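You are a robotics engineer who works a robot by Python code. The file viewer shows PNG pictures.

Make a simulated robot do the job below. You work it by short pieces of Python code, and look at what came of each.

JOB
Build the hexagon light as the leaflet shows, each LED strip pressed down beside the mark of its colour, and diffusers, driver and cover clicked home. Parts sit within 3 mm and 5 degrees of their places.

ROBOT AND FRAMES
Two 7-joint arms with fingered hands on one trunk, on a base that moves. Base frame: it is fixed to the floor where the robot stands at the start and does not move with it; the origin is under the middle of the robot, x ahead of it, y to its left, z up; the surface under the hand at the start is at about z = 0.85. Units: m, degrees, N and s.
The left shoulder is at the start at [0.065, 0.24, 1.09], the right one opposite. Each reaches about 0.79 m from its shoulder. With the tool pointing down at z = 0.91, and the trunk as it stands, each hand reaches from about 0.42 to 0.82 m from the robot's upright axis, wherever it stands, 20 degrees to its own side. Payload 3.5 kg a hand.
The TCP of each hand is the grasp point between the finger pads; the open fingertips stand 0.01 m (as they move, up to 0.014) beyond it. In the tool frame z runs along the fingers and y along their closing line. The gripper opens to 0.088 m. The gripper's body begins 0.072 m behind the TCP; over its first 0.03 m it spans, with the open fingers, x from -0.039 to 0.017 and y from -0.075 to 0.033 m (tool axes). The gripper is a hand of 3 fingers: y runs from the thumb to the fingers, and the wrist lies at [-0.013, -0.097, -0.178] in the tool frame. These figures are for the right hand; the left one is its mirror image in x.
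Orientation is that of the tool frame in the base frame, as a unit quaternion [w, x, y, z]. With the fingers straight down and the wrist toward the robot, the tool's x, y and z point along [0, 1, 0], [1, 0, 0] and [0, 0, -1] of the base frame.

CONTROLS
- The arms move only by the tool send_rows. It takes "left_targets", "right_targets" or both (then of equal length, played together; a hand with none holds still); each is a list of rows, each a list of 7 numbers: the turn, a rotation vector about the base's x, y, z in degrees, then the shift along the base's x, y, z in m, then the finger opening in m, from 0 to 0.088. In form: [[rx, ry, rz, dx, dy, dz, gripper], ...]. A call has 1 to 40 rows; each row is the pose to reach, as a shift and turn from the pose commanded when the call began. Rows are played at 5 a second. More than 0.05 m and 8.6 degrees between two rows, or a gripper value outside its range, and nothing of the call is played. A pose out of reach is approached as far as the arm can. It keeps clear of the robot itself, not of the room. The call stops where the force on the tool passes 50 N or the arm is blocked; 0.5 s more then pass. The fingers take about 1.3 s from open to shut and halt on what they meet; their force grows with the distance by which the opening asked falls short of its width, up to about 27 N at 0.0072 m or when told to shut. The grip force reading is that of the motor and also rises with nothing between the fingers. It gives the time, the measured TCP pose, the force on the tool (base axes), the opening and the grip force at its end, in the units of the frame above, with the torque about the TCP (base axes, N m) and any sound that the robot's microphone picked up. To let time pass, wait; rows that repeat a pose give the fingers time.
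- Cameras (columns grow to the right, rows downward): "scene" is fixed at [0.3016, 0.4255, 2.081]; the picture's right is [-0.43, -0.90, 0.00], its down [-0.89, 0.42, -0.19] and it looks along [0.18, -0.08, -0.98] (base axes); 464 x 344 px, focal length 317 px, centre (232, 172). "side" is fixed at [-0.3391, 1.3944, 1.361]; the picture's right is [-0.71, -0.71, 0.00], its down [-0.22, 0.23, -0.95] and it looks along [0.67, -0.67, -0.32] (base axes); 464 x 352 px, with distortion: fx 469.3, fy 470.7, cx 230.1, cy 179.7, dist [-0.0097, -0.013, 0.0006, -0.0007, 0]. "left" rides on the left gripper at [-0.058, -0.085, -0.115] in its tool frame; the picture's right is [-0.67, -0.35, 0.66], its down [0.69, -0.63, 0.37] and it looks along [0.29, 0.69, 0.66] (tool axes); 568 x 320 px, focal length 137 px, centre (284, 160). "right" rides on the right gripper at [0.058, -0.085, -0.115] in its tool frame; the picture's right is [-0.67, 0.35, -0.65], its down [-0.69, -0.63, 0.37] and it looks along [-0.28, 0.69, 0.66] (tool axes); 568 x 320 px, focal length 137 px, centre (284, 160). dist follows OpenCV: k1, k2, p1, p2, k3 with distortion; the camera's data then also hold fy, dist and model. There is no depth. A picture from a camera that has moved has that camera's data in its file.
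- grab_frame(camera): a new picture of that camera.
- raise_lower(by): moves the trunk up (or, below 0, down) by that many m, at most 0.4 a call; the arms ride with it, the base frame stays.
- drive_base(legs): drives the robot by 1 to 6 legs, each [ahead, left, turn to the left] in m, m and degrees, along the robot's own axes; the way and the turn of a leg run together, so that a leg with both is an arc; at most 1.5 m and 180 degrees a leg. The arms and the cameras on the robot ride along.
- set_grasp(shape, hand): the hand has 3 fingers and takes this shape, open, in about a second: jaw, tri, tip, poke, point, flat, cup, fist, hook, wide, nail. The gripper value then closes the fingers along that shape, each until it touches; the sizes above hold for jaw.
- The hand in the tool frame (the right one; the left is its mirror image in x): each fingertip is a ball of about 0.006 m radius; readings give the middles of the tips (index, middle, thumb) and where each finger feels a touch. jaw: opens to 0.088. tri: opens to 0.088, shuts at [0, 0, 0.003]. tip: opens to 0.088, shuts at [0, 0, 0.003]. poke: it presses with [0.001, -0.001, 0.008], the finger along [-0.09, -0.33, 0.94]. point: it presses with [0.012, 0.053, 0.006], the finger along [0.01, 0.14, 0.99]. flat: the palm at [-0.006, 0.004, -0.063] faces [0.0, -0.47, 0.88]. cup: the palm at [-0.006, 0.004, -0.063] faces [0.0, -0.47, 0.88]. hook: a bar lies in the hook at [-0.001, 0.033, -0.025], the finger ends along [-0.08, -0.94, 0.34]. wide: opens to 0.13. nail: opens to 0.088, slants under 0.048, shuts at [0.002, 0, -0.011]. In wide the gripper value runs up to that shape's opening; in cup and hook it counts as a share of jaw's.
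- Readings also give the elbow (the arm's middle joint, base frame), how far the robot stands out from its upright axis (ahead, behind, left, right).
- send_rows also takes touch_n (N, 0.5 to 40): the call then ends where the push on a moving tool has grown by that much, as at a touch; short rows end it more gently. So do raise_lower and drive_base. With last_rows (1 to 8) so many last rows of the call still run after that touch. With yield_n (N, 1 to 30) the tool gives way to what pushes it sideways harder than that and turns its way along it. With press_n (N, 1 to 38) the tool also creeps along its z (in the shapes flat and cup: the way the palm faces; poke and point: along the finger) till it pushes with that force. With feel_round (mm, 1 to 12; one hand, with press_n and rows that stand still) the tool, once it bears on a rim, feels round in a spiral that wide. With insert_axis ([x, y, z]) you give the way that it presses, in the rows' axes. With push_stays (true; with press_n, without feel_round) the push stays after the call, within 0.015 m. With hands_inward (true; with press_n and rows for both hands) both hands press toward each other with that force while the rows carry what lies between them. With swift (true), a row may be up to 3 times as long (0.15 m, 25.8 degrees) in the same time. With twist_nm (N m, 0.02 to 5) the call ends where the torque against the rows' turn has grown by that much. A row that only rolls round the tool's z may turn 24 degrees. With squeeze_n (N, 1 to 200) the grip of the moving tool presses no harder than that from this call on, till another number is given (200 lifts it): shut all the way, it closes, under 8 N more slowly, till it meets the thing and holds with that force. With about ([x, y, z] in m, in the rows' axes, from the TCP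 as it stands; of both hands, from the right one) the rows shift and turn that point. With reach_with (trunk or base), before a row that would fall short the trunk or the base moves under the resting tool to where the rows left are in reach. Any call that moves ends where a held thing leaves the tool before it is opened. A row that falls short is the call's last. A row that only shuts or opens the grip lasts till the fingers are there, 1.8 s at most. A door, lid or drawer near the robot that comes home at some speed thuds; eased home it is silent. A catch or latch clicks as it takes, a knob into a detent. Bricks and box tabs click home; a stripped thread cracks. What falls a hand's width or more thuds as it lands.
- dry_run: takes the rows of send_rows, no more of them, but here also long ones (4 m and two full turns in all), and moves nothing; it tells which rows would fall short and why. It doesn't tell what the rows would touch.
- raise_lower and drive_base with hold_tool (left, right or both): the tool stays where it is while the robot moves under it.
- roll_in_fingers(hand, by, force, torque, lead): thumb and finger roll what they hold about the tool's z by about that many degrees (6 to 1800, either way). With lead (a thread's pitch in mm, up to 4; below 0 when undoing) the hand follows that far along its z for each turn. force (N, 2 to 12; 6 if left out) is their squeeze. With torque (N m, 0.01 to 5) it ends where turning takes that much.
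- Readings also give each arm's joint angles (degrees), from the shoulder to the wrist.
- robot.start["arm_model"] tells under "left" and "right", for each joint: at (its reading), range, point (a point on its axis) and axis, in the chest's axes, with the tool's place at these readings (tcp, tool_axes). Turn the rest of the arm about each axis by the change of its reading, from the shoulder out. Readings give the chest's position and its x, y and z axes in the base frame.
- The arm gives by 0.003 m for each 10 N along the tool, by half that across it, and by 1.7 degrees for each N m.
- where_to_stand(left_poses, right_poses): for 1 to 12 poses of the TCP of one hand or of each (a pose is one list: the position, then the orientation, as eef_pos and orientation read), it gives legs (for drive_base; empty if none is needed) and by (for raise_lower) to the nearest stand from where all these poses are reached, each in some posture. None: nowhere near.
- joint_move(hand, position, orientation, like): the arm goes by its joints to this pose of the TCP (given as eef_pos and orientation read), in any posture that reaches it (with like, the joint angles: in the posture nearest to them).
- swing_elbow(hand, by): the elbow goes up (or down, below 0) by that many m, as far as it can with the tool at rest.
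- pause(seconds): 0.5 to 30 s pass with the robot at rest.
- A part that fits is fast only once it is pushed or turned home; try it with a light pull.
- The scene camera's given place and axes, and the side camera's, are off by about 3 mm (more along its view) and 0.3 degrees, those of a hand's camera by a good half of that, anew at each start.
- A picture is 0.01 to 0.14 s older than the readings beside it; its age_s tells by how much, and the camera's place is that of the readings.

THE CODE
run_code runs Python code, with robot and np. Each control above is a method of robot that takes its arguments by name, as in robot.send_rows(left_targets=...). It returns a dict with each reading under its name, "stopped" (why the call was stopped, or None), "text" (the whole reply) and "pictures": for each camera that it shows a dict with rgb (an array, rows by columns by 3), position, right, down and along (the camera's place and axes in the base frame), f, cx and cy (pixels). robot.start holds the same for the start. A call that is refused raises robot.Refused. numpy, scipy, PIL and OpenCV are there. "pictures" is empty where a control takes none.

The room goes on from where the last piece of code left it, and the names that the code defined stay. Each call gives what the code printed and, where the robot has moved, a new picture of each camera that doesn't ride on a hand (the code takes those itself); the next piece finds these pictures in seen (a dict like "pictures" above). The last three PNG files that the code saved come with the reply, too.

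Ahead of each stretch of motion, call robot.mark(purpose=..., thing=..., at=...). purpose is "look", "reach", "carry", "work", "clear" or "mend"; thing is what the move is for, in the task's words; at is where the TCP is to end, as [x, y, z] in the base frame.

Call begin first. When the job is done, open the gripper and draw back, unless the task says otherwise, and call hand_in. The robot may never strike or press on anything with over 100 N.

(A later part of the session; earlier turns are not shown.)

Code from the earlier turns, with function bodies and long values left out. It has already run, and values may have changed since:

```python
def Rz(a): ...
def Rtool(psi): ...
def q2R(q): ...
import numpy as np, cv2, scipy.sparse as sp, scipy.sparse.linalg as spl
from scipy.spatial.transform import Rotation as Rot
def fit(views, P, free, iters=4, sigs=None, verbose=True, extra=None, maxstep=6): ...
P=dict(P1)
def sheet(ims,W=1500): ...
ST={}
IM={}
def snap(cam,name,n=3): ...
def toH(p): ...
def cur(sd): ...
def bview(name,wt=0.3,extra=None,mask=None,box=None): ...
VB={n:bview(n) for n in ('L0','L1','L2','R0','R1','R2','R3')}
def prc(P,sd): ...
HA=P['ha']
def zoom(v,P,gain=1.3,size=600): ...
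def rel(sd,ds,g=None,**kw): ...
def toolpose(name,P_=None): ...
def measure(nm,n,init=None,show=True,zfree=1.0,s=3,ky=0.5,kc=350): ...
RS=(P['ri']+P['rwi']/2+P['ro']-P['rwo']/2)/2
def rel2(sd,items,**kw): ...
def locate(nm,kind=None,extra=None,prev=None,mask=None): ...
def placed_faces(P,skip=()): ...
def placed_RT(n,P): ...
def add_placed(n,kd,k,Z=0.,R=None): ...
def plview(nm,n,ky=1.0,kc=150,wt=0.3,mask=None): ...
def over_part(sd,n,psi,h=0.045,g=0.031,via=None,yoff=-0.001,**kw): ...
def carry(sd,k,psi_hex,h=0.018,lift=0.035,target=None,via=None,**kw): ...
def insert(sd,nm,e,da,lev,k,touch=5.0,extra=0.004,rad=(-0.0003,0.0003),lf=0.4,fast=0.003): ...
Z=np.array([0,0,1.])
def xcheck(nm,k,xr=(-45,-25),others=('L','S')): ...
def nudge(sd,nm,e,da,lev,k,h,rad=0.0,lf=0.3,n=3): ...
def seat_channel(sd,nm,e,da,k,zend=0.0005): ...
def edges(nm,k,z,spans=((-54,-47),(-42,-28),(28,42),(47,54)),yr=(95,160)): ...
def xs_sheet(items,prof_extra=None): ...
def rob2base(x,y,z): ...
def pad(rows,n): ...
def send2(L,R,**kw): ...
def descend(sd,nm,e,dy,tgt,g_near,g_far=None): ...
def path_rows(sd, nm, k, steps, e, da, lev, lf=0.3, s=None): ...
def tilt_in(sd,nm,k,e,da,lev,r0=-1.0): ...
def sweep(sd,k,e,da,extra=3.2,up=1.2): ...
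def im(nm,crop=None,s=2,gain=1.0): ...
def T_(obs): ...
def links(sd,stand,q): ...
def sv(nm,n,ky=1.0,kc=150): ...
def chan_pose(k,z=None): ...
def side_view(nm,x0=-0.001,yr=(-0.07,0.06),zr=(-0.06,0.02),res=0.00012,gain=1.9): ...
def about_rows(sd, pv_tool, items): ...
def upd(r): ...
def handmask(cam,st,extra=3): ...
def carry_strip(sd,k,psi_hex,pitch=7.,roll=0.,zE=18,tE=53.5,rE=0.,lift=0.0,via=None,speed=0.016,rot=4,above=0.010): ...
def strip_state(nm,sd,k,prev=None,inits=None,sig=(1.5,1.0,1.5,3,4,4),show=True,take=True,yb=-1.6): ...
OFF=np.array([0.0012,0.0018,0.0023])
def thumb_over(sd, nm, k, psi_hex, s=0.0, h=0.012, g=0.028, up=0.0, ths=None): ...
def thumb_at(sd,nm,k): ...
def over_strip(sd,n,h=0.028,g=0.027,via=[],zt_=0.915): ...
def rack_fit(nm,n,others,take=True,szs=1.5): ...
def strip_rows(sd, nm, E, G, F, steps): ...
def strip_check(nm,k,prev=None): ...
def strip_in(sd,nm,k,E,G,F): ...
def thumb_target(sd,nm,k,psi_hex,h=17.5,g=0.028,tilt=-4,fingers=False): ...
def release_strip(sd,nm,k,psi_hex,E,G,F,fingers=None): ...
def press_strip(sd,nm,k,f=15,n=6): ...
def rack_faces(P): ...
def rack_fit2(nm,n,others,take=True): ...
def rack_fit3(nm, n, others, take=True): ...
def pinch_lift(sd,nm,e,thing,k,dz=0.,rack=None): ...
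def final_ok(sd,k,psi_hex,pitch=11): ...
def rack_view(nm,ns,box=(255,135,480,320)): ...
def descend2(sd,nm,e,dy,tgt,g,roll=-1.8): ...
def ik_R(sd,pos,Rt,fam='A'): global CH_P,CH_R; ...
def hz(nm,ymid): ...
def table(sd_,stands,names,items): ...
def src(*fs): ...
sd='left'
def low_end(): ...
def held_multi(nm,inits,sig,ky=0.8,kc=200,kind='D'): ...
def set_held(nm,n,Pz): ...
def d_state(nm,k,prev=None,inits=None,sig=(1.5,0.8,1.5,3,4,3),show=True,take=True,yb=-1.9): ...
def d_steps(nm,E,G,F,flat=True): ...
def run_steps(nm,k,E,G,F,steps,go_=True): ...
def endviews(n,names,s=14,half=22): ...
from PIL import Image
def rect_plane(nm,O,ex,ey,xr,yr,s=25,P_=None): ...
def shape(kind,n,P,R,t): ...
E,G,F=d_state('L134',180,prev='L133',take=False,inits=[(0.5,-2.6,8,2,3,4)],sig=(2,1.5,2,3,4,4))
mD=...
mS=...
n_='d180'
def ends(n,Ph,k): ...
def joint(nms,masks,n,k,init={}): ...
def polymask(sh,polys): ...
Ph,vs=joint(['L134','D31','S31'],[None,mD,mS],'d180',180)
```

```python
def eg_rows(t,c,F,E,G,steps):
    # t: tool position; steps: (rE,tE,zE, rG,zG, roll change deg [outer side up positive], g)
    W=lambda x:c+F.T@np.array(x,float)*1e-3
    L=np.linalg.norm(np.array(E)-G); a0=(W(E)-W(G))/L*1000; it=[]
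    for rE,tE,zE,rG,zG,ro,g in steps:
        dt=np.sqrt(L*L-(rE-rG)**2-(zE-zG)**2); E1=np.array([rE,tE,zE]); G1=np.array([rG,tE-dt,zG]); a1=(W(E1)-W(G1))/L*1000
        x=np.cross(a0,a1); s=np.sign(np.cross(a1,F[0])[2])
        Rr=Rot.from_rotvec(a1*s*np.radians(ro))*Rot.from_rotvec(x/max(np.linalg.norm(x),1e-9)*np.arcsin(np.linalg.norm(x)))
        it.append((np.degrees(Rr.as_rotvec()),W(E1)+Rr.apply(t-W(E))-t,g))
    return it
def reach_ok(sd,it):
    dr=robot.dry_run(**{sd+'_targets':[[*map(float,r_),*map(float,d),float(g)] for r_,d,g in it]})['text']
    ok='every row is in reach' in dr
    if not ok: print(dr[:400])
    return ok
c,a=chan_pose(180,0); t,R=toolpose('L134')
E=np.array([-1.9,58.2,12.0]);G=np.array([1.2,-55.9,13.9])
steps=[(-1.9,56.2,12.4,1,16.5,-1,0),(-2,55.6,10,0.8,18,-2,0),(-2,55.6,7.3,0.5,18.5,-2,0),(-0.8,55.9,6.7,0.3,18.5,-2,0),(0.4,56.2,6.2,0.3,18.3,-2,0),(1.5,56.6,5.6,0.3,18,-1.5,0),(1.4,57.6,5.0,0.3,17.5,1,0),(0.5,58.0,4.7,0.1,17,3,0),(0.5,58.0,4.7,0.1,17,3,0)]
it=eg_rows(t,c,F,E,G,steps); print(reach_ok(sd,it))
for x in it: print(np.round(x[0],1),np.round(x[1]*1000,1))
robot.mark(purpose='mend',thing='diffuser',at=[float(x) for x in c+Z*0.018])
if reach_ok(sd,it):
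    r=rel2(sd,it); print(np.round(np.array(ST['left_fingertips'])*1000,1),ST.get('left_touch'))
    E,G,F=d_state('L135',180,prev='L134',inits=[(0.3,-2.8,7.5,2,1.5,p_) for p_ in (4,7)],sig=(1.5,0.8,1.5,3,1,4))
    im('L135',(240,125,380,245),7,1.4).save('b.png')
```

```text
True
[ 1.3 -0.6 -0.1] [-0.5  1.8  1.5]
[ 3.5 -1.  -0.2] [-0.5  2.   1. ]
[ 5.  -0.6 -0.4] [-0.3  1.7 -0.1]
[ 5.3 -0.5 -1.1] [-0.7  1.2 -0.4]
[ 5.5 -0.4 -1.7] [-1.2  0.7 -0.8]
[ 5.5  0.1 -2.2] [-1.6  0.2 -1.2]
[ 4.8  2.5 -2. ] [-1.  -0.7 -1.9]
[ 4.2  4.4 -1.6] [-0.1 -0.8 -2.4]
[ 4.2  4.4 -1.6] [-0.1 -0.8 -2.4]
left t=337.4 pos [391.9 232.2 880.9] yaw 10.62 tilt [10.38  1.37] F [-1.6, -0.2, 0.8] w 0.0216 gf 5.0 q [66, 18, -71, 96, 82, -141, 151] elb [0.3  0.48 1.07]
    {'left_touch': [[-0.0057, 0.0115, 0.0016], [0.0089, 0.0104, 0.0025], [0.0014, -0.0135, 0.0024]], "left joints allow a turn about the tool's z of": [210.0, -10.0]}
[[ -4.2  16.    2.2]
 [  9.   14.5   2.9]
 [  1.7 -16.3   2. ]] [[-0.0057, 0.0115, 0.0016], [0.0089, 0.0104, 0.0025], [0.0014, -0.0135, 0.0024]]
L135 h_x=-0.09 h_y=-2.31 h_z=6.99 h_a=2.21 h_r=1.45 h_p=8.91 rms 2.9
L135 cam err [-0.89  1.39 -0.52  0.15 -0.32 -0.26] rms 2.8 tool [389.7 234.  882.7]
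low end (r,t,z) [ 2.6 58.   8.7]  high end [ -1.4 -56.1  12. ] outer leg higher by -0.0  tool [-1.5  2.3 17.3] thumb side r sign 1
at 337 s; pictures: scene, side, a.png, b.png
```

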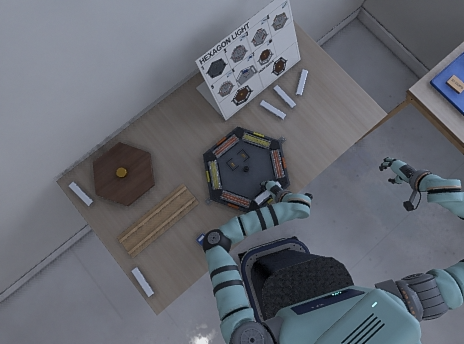

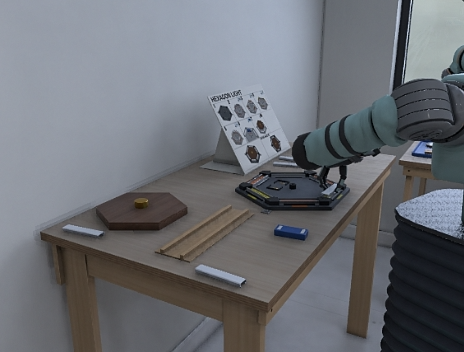

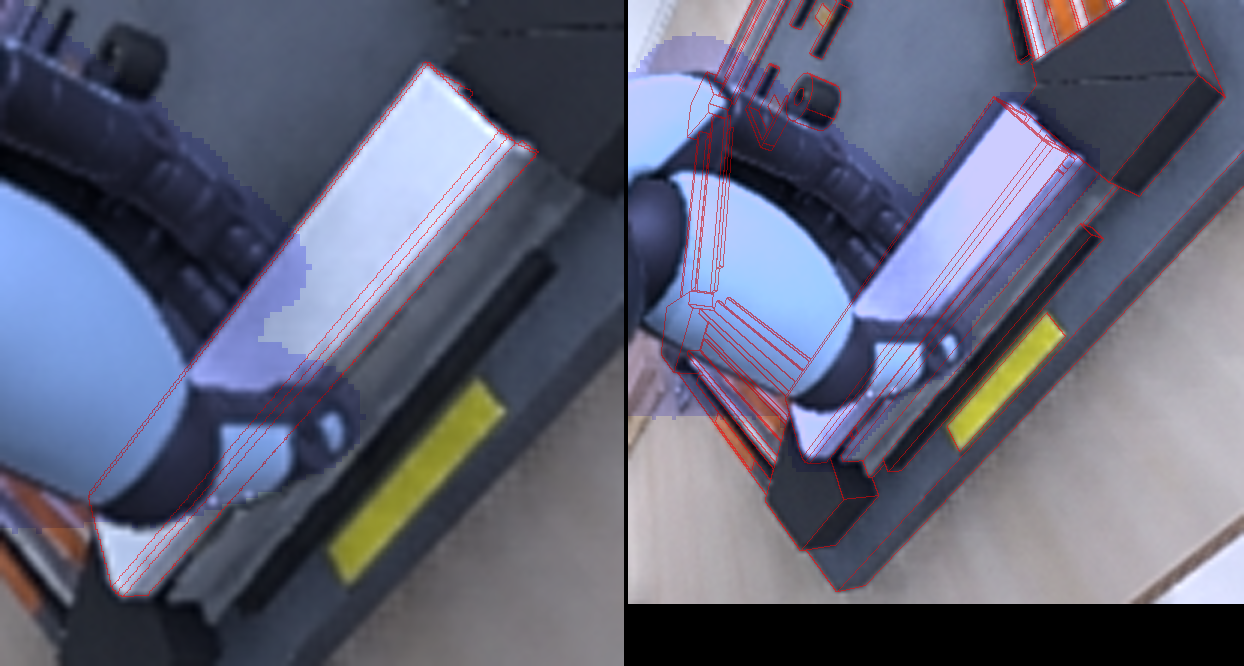

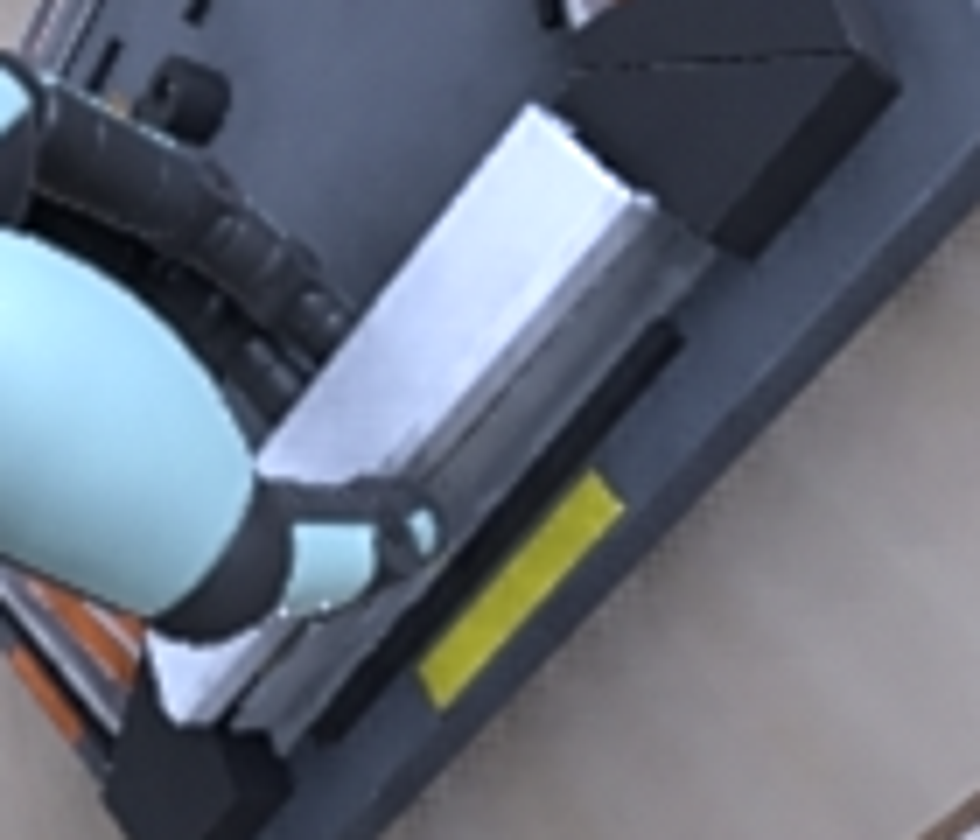

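```python
snap('scene','S32',8); snap('side','D32',8)
sheet([im('S32',(235,170,305,230),10,1.3),im('D32',(295,160,365,220),10,1.5)]).save('b.png')
for nm,ref in (('D32','D31'),('S32','S31')):
    for i in range(6): P[nm+'e%d'%i]=P[ref+'e%d'%i]
P['d180_Z']=9
Ph,vs=joint(['L135','D32','S32'],[None,mD,mS],'d180',180)
sheet([zoom(v,Ph,1.3,s_) for v,s_ in zip(vs,(600,450,450))]).save('a.png')
Ph2,vs2=joint(['D32','S32'],[mD,mS],'d180',180)
Ph3,vs3=joint(['L135'],[None],'d180',180)
Ph3,vs3=joint(['L135'],[None],'d180',180,init={'z':-1,'p':3,'y':0.7})
```

```text
d180_x=0.71(0.69)  d180_y=0.97(0.37)  d180_z=1.92(0.68)  d180_a=-2.26(0.55)  d180_r=1.31(1.80)  d180_p=1.05(0.60)
  end (r,t,z) [ 3.  58.   9.9]
  end (r,t,z) [ -1.5 -56.1  12. ]
  outer leg higher by -0.4
[2.3, 3.6, 4.3]
d180_x=0.55(1.65)  d180_y=1.36(1.78)  d180_z=0.14(1.70)  d180_a=-1.27(1.70)  d180_r=0.57(5.15)  d180_p=1.14(1.52)
  end (r,t,z) [ 1.8 58.4  8. ]
  end (r,t,z) [ -0.7 -55.7  10.3]
  outer leg higher by -0.2
[3.2, 4.4]
d180_x=0.79(0.72)  d180_y=1.06(0.38)  d180_z=2.15(0.69)  d180_a=-2.38(0.55)  d180_r=1.82(1.88)  d180_p=0.95(0.61)
  end (r,t,z) [ 3.2 58.1 10.2]
  end (r,t,z) [ -1.6 -56.   12.1]
  outer leg higher by -0.6
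[2.3]
d180_x=0.65(0.79)  d180_y=0.90(0.41)  d180_z=1.70(0.81)  d180_a=-2.15(0.59)  d180_r=0.91(1.93)  d180_p=1.26(0.71)
  end (r,t,z) [ 2.8 57.9  9.4]
  end (r,t,z) [ -1.5 -56.2  12. ]
  outer leg higher by -0.3
[2.4]
at 337 s; pictures: b.png, a.png
```

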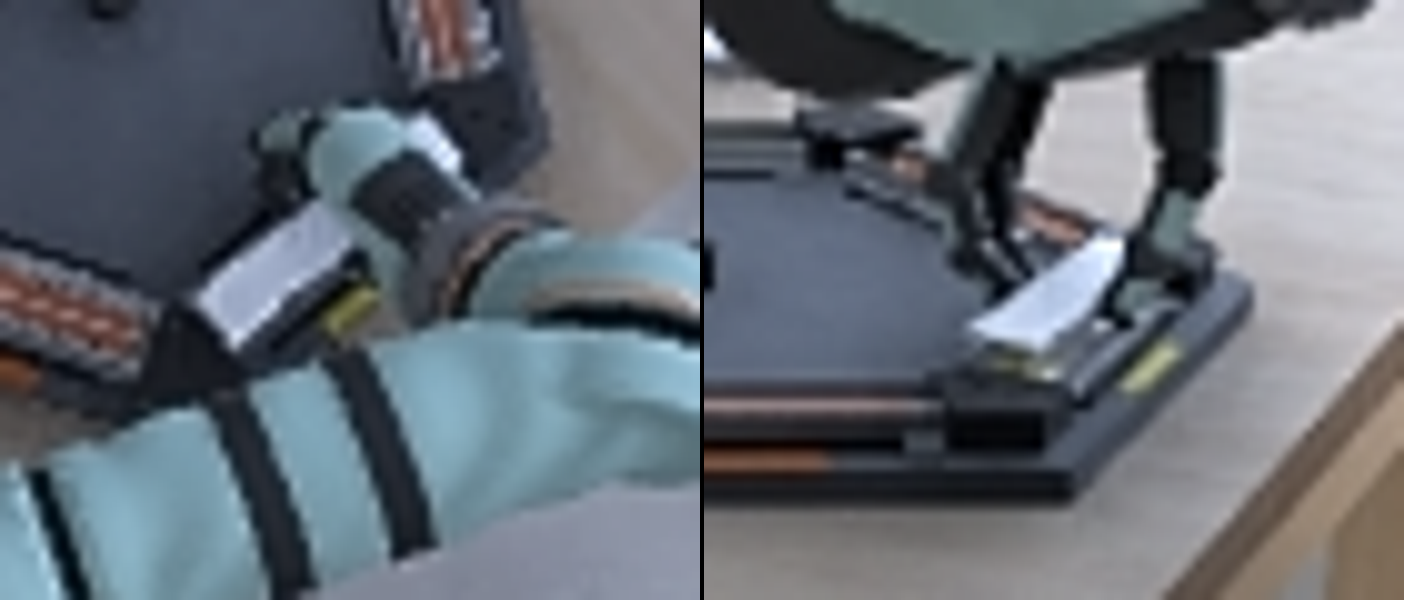

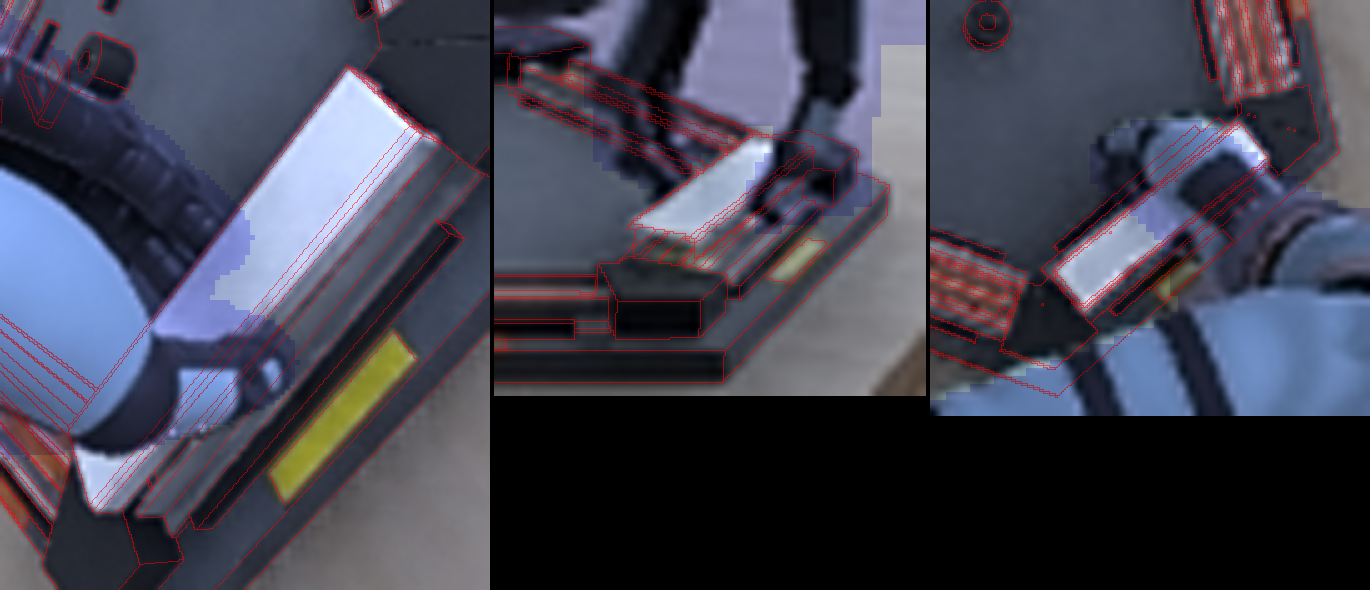

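```python
c,a=chan_pose(180,0); t,R=toolpose('L135')
E=np.array([2.7,58,9.4]);G=np.array([-1.4,-56.1,11.8])
steps=[(2.5,57.5,9.8,0.8,11.5,3,0),(2.3,57.3,9.0,2.1,9.8,7.5,0),(2.2,57.3,7.6,2.2,7.6,9,0),(2.2,57.3,7.6,2.2,7.6,9,0)]
it=eg_rows(t,c,F,E,G,steps); assert reach_ok(sd,it)
r=rel2(sd,it); print(np.round(np.array(ST['left_fingertips'])*1000,1),ST.get('left_touch'))
E,G,F=d_state('L136',180,prev='L135',inits=[(0,-2.4,7,2,1.5,p_) for p_ in (8,)],sig=(1.5,0.8,1.5,3,1,4))
Ph3,vs3=joint(['L136'],[None],'d180',180,init={'x':2,'r':-8})
im('L136',(240,125,380,245),7,1.4).save('b.png')
```

```text
left t=338.3 pos [390.8 232.5 878.4] yaw 13.06 tilt [ 6.85 10.1 ] F [0.5, 0.0, 3.0] w 0.0218 gf 5.1 q [65, 19, -66, 93, 86, -136, 145] elb [0.3  0.49 1.06]
    {'left_touch': [[-0.0045, 0.0127, 0.0025], [0.0094, 0.0107, 0.0035], [0.0018, -0.0131, 0.0016]], "left joints allow a turn about the tool's z of": [180.0, -20.0], 'heard': 'snap'}
[[ -5.   15.3   2.5]
 [  9.   14.5   2.9]
 [  0.7 -18.1   2.3]] [[-0.0045, 0.0127, 0.0025], [0.0094, 0.0107, 0.0035], [0.0018, -0.0131, 0.0016]]
L136 h_x=-0.26 h_y=-2.32 h_z=6.75 h_a=1.23 h_r=0.67 h_p=9.61 rms 2.6
L136 cam err [-0.01  2.12 -1.05  0.13 -0.34 -0.02] rms 3.0 tool [389.3 234.1 880.2]
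low end (r,t,z) [ 2.7 58.3  8.8]  high end [  1.3 -55.9   8.1] outer leg higher by 2.8  tool [-1.2  2.1 14.8] thumb side r sign 1
d180_x=0.91(0.70)  d180_y=0.99(0.43)  d180_z=0.12(0.87)  d180_a=-0.73(0.57)  d180_r=-1.42(2.65)  d180_p=-0.37(0.78)
  end (r,t,z) [ 1.6 58.1  9.5]
  end (r,t,z) [  0.2 -56.1   8.7]
  outer leg higher by 0.5
[2.2]
at 338 s; pictures: scene, side, a.png, b.png
```

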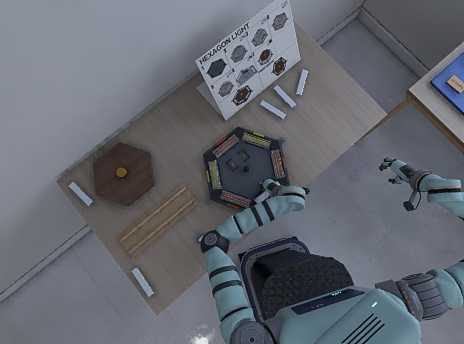

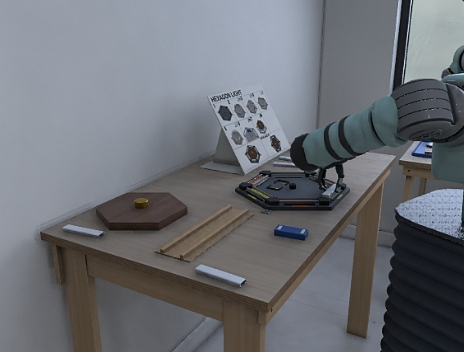

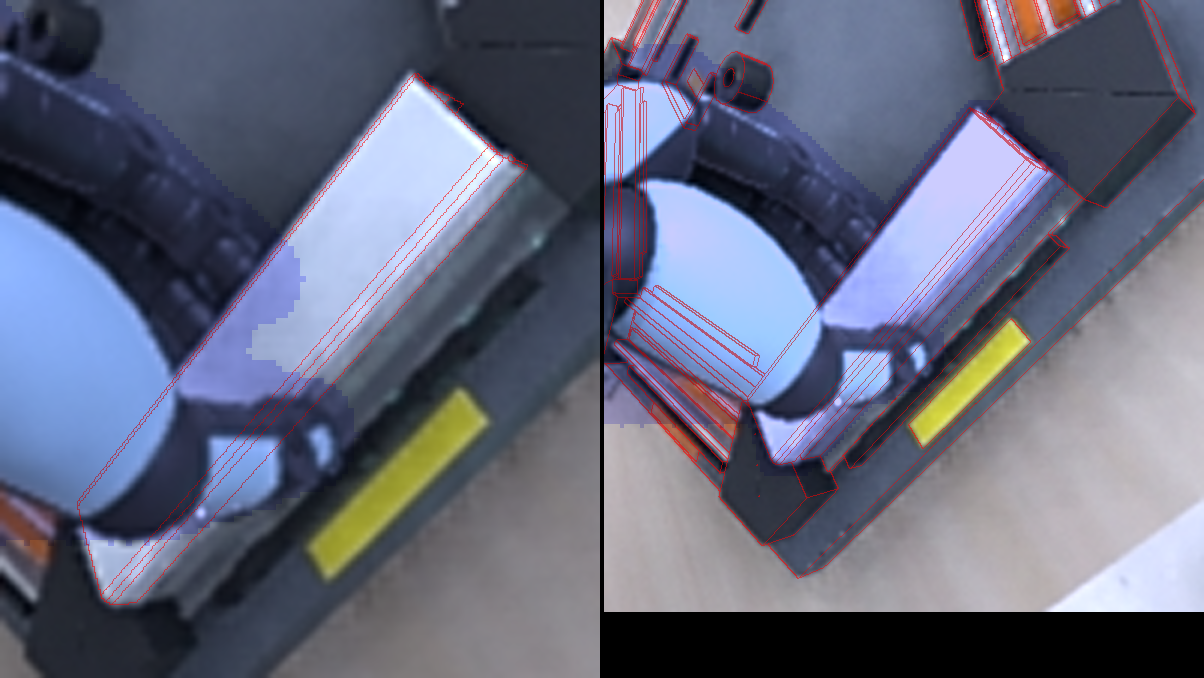

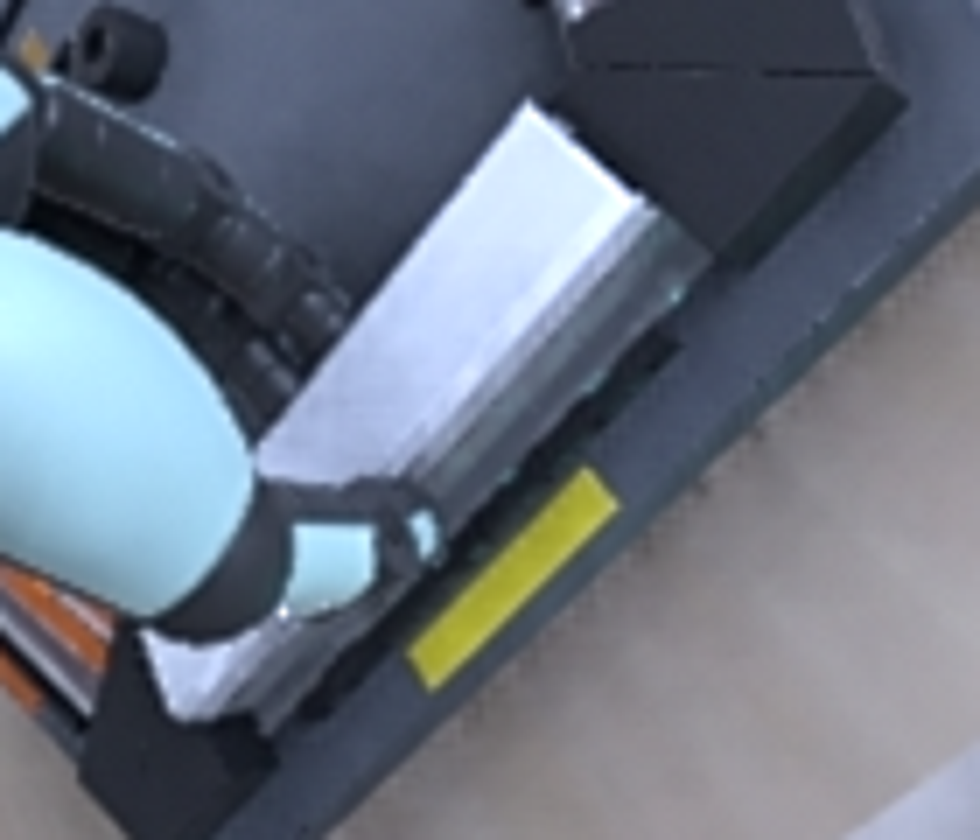

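```python
robot.mark(purpose='work',thing='diffuser',at=[float(x) for x in c+Z*0.024])
t,R=toolpose('L136'); R0=Rtool(HA+0); Rt=Rot.from_rotvec(R0[:,0]*np.radians(0)).as_matrix()@R0
rv=np.degrees(Rot.from_matrix(Rt@R.T).as_rotvec()); z3=np.zeros(3)
tt=c+Z*0.033+Rt@np.array([0,0.0015,0]); d=tt-t
it=[(z3,z3,0.030),(z3,Z*0.003,0.031),(rv*0.3,Z*0.010+d*[0.3,0.3,0],0.031),(rv*0.7,d*[0.8,0.8,0.9],0.031),(rv,d,0.031),(rv,d,0.031)]
assert reach_ok(sd,it); r=rel2(sd,it)
snap(sd,'L137'); v=locate('L137',extra=placed_faces,prev='L136')
snap('scene','S33',8); snap('side','D33b',8)
for nm,ref in (('D33b','D31'),('S33','S31')):
    for i in range(6): P[nm+'e%d'%i]=P[ref+'e%d'%i]
P['d180_Z']=7.5
Ph3,vs3=joint(['L137'],[None],'d180',180)
sheet([zoom(vs3[0],Ph3,1.3,700),im('L137',vs3[0].box,6,1.4)]).save('a.png')
sheet([im('S33',(235,170,305,230),10,1.3),im('D33b',(295,160,365,220),10,1.5)]).save('b.png')
```

```text
left t=340.5 pos [389.6 234.5 896.1] yaw 14.95 tilt [-0.38  0.44] F [0.3, 0.4, 0.4] w 0.0302 gf 0.1 q [63, 23, -67, 104, 78, -136, 155] elb [0.3  0.51 1.06]
    {"left joints allow a turn about the tool's z of": [340.0, -10.0]}
L137 cam err [-2.26  0.46 -0.18 -0.08  0.22  0.2 ] rms 3.0 tool [388.3 236.6 898. ]
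d180_x=0.47(0.62)  d180_y=0.39(0.21)  d180_z=1.56(0.69)  d180_a=-0.60(0.57)  d180_r=3.10(3.21)  d180_p=-0.52(0.83)
  end (r,t,z) [ 1.1 57.5  9.6]
  end (r,t,z) [ -0.1 -56.7   8.5]
  outer leg higher by -1.0
[2.1]
at 341 s; pictures: scene, side, a.png, b.png
```

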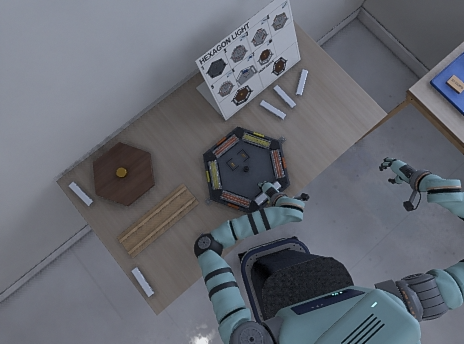

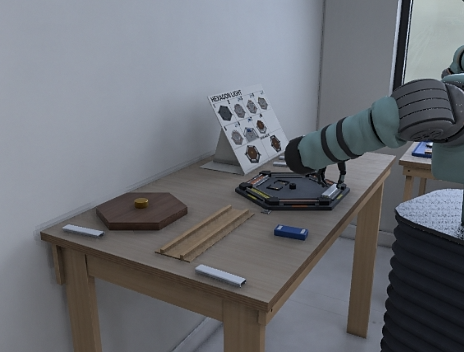

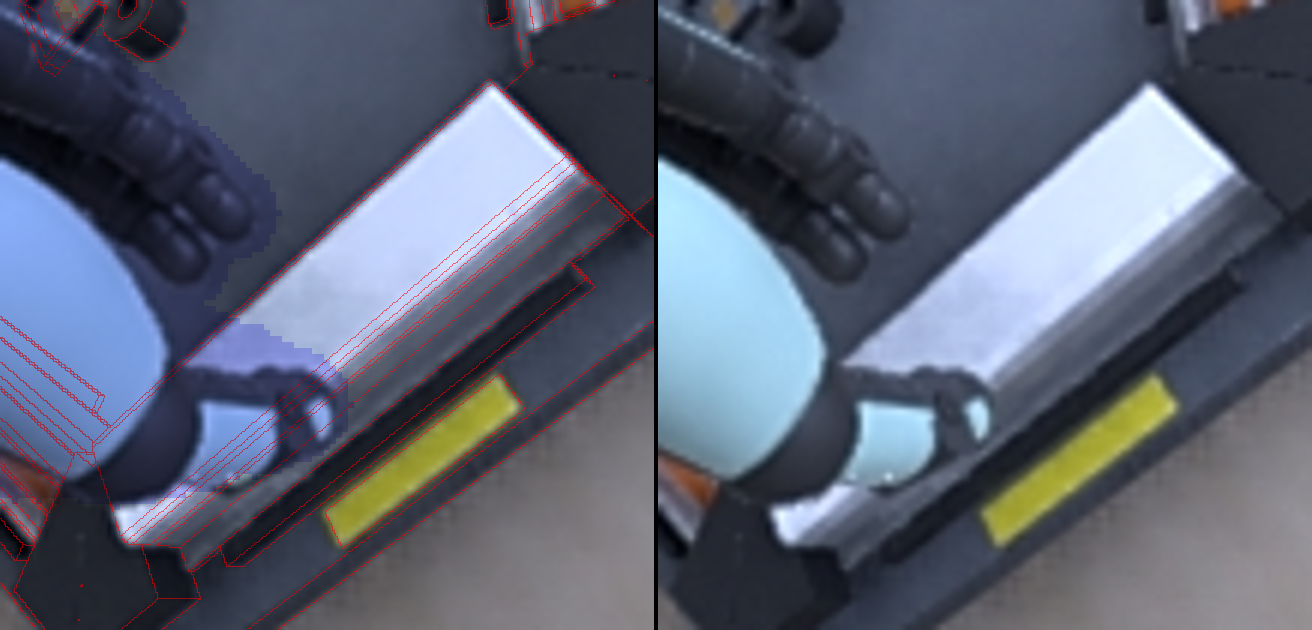

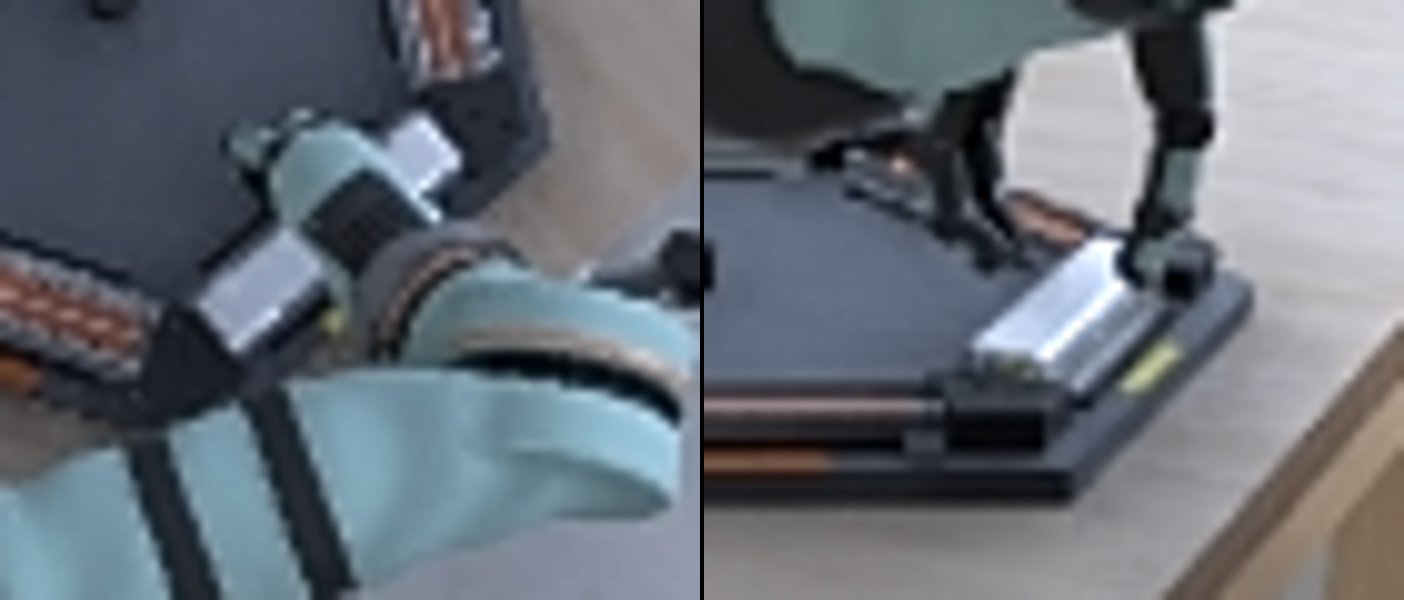

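```python
r=rel(sd,[-Z*0.001,-Z*0.0025],g=[0.012,0.002])
r=rel(sd,[Z*0]*7,press_n=15,insert_axis=[0,0,-1])
print(r['text'][:600])
snap(sd,'L138'); v=locate('L138',extra=placed_faces,prev='L137')
t,R=toolpose('L138')
for T in ST.get('left_touch') or []:
    if T is not None: print('touch (r,t,z)',np.round(F@(t+R@(np.array(T)-OFF)-c)*1000,1))
Ph3,vs3=joint(['L138'],[None],'d180',180)
sheet([zoom(vs3[0],Ph3,1.3,700),im('L138',vs3[0].box,6,1.4)]).save('a.png')
```

```text
left t=341.4 pos [390.9 234.7 893.5] yaw 14.95 tilt [-0.31  0.53] F [-0.1, -0.1, -0.2] w 0.0112 gf 0.0 q [63, 22, -68, 103, 77, -135, 155] elb [0.3  0.51 1.06]
    {"left joints allow a turn about the tool's z of": [340.0, -10.0]}
left t=343.3 pos [391.8 233.9 888.8] yaw 15.11 tilt [-0.5  0.1] F [2.5, 1.4, 14.5] w 0.0019 gf 2.8 q [63, 22, -68, 103, 75, -134, 153] elb [0.3  0.51 1.06]
    {'left_mean force': [1.43, 0.73, 12.39], 'left_touch': [[-0.0056, 0.0054, 0.0084], None, [-0.0026, -0.0032, 0.0072]], 'right_mean force': [0.01, -0.24, 0.08], "left joints allow a turn about the tool's z of": [340.0, -10.0]}
time_s: 343.3
left_eef_pos: [0.3918, 0.2339, 0.8888]
left_orientation: [0.002, 0.608, 0.794, -0.004]
left_wrist_force: [2.5, 1.4, 14.5]
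left_mean force: [1.43, 0.73, 12.39]
left_torque: [-0.06, -0.04, 0.05]
left_width: 0.0019
left_finger_force: 2.8
left_shape: jaw
left_fingertips: [[-0.0048, 0.0046, 0.004], [0.0096, 0.0055, 0.002], [-0.0003, -0.0025, 0.0008]]
left_touch: [[-0.0056, 0.0054, 0.0084], -, [-0.0026, -0.0032, 0.0072]]
left_joint angles: [63.2, 22.8, -68.2, 103.1, 75.8, -134.4, 153.9]
left_elbow: [0.2961, 0.512, 1.0553]
right_eef_pos: [0.2658, -0.1094, 1.0791]
right_orientation: [0.0
L138 cam err [-2.09  0.96  0.83 -0.03  0.11  0.13] rms 3.1 tool [390.4 236.6 890.3]
touch (r,t,z) [-6.5  6.9 18.8]
touch (r,t,z) [ 2.1  3.9 20. ]
d180_x=1.07(0.54)  d180_y=0.44(0.16)  d180_z=0.86(0.67)  d180_a=-0.67(0.53)  d180_r=2.21(2.10)  d180_p=-0.56(0.75)
  end (r,t,z) [ 1.7 57.5  8.9]
  end (r,t,z) [  0.4 -56.7   7.8]
  outer leg higher by -0.7
[2.1]
at 343 s; pictures: scene, side, a.png
```

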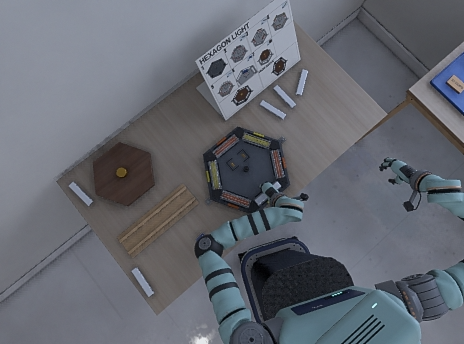

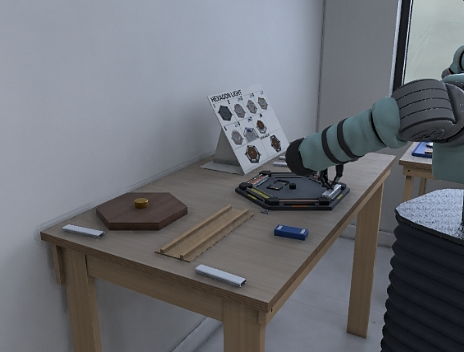

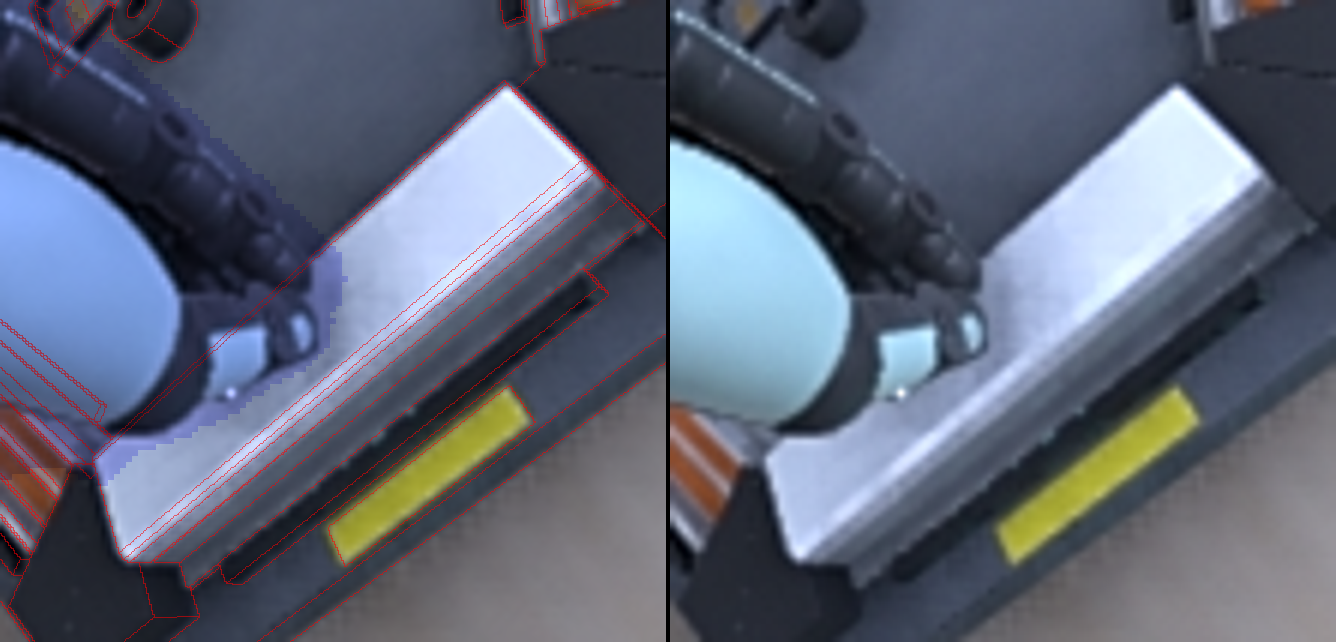

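```python
P['d180_Z']=25
Ph4,vs4=joint(['L133'],[None],'d180',180,init={'x':0.9,'y':-4.5,'z':1.5,'p':4.5,'a':0.8,'r':-4})
P['d180_Z']=7.5
Ph5,vs5=joint(['L137','L138'],[None,None],'d180',180,init={'r':-5})
Ph6,vs6=joint(['L136','L137','L138'],[None]*3,'d180',180,init={'r':-5})
c,a=chan_pose(180,0); er=Rz(a)[:,0]; et=Rz(a)[:,1]
def side_strip(nm,k,r=12,tr=(-62,62),zr=(-4,26),s=10,g=1.6):
    c,a=chan_pose(k,0); er=Rz(a)[:,0]; et=Rz(a)[:,1]
    A=np.clip(rect_plane(nm,c+er*r*1e-3,et,Z,tr,zr,s)*g,0,255).astype(np.uint8).copy()
    for z in (0,5,10,15,20): 
        y=int((zr[1]-z)*s); cv2.line(A,(0,y),(25,y),(255,0,0),1); cv2.line(A,(A.shape[1]-25,y),(A.shape[1],y),(255,0,0),1)
    return A
Image.fromarray(np.vstack([side_strip(nm,180) for nm in ['L129','L135','L136','L138']])).save('a.png')
```

```text
d180_x=0.30(0.42)  d180_y=-4.44(0.23)  d180_z=1.70(0.56)  d180_a=0.83(0.41)  d180_r=1.26(2.01)  d180_p=4.29(0.67)
  end (r,t,z) [-0.5 52.5 22.4]
  end (r,t,z) [  1.1 -61.4  31. ]
  outer leg higher by -0.4
[3.2]
d180_x=1.45(0.42)  d180_y=0.50(0.15)  d180_z=1.19(0.53)  d180_a=-0.92(0.36)  d180_r=0.46(1.74)  d180_p=-0.98(0.51)
  end (r,t,z) [ 2.4 57.6  9.7]
  end (r,t,z) [  0.5 -56.6   7.7]
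  outer leg higher by -0.2
[2.2, 2.1]
d180_x=0.30(0.40)  d180_y=0.33(0.13)  d180_z=0.50(0.45)  d180_a=-0.21(0.33)  d180_r=2.22(1.49)  d180_p=0.20(0.50)
  end (r,t,z) [ 0.5 57.4  7.8]
  end (r,t,z) [  0.1 -56.8   8.2]
  outer leg higher by -0.7
[2.3, 2.2, 2.2]
at 343 s; pictures: a.png
```

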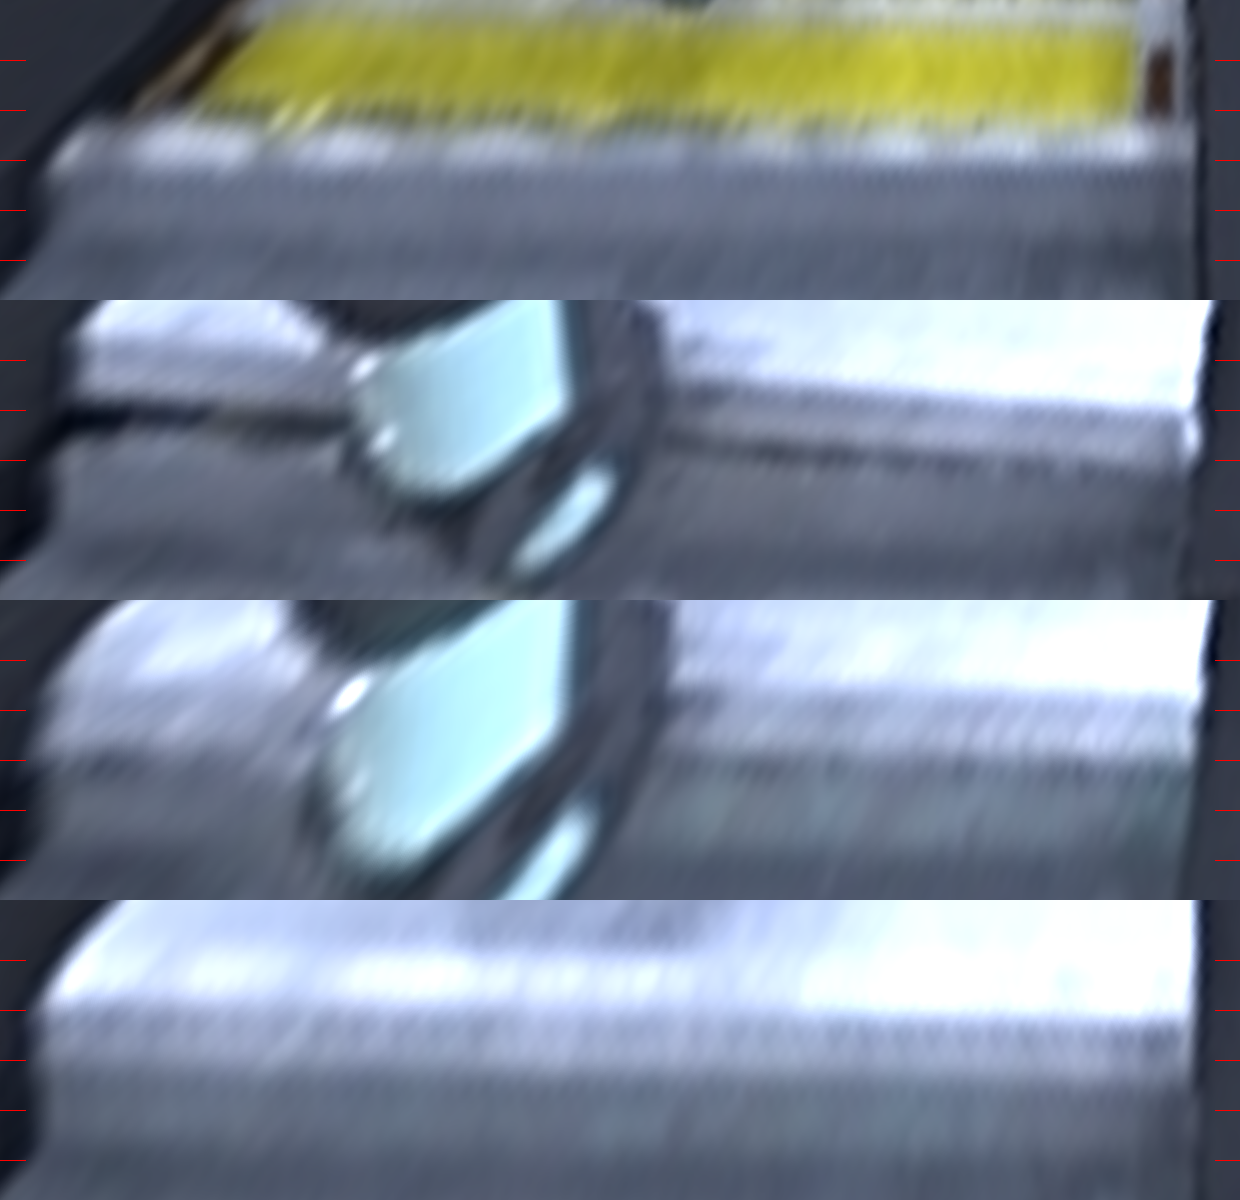

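```python
for nm in IM:
    if nm[0]=='L' and nm[1:].isdigit():
        st=IM[nm]['st']; f=st['left_wrist_force']
        if f[2]>8 and st.get('left_touch') and nm+'e0' in P:
            t,R=toolpose(nm)
            print(nm,f,np.round(t*1000,1),st['left_eef_pos'],[None if T is None else (round((t+R@(np.array(T)-OFF))[2]*1000-P['zp'],1),round((np.array(st['left_eef_pos'])+q2R(st['left_orientation'])@np.array(T))[2]*1000,1)) for T in st['left_touch']])
print(OFF,P['zp'],P['ch'],P['srh'],P['st'])
```

```text
L87 [-0.7, 2.0, 15.7] [436.4 339.7 879.7] [0.4394, 0.3392, 0.8786] [None, None, (np.float64(4.6), np.float64(866.8))]
L138 [2.5, 1.4, 14.5] [390.4 236.6 890.3] [0.3918, 0.2339, 0.8888] [(np.float64(18.8), np.float64(880.4)), None, (np.float64(20.0), np.float64(881.6))]
[0.0012 0.0018 0.0023] 865.4339928700316 9.3 1.7 1.8
at 343 s; pictures: none, as the robot has not moved
```

```python
P['d180_Z']=7.8; P['d180_R']=RS
n='D5'; psi=P[n+'_a']-90; print(psi-HA)
p,_=cur(sd); t=np.array([P[n+'_x'],P[n+'_y'],P['zt']+8])*1e-3
robot.mark(purpose='reach',thing='diffuser',at=[float(x) for x in t])
r=over_part(sd,n,psi,h=0.052,g=0.034,via=[[p[0],p[1],0.94],[*(p+(t-p)*0.9)[:2],0.945]],rspan=(0.1,0.9),gspan=(0.1,0.6))
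snap(sd,'L139'); im('L139',None,2).save('b.png')
Pz,e,dy=measure('L139',n,ky=0.7,kc=300,s=5)
```

```text
-93.3201036375825
left t=349.3 pos [288.  795.8 901.4] yaw -78.41 tilt [0.11 0.01] F [0.9, -1.1, 0.1] w 0.0342 gf 0.0 q [-17, 66, 26, 83, 142, -111, -55] elb [0.01 0.8  1.09]
    {"left joints allow a turn about the tool's z of": [170.0, -170.0]}
D5_x=290.94(0.38)  D5_y=795.83(0.50)  D5_a=12.18(0.42)  D5_z=-0.03(0.72)
L139 tool [286.9 796.  902.2] part in tool [ 3.9  1.1 47.7] dyaw 0.54 rms 3.2
at 349 s; pictures: scene, side, b.png, a.png
```

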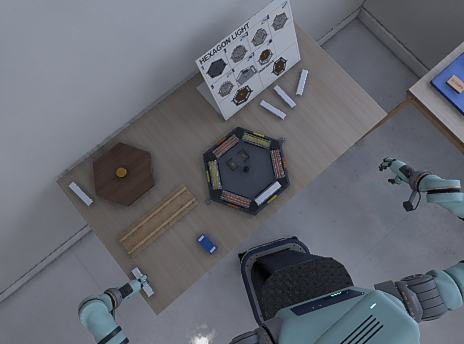

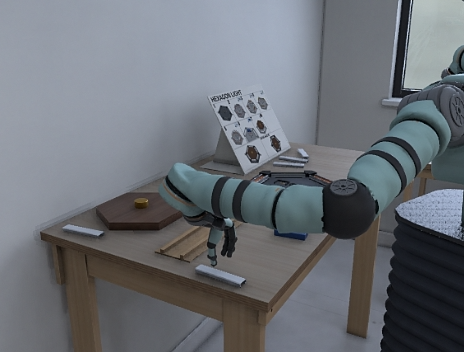

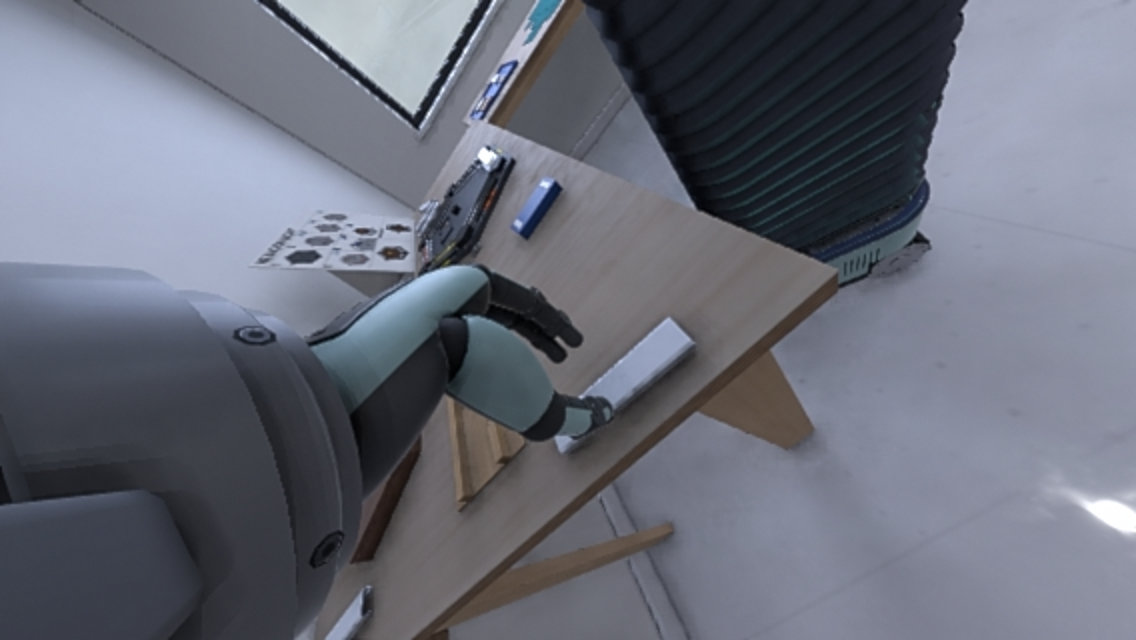

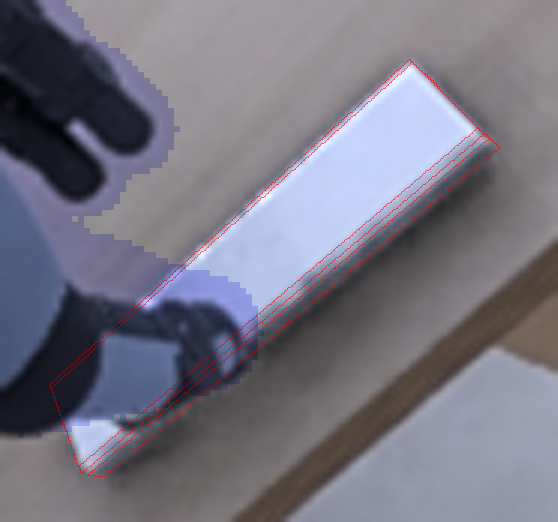

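```python
r=descend2(sd,'L139',e,dy,(0.3,-2.3,7.3),0.030,roll=-1.0)
print(np.round(np.array(ST['left_fingertips'])*1000,1),ST.get('left_touch'))
P.update({k:Pz[k] for k in Pz if k.startswith('D5_')})
snap(sd,'L140')
Pz,e,dy=measure('L140',n,ky=0.7,kc=300,s=2,zfree=1.5)
```

```text
left t=350.5 pos [291.7 793.6 860. ] yaw -77.83 tilt [-0.55 -0.29] F [-0.6, 0.2, -0.6] w 0.0314 gf 0.0 q [-13, 62, 22, 78, 137, -109, -59] elb [0.01 0.79 1.07]
    {'left_mean force': [0.07, 0.35, -0.04], 'right_mean force': [0.11, -0.64, 0.08], "left joints allow a turn about the tool's z of": [170.0, -280.0]}
[[ -4.8  21.6   2.5]
 [  8.9  21.    2.9]
 [  0.2 -21.6   1.9]] None
D5_x=290.89(0.23)  D5_y=796.82(0.36)  D5_a=12.26(0.35)  D5_z=-0.94(0.45)
L140 tool [291.  793.6 861.5] part in tool [ 0.5 -3.3  7.9] dyaw 0.10 rms 2.7
at 351 s; pictures: scene, side, a.png
```

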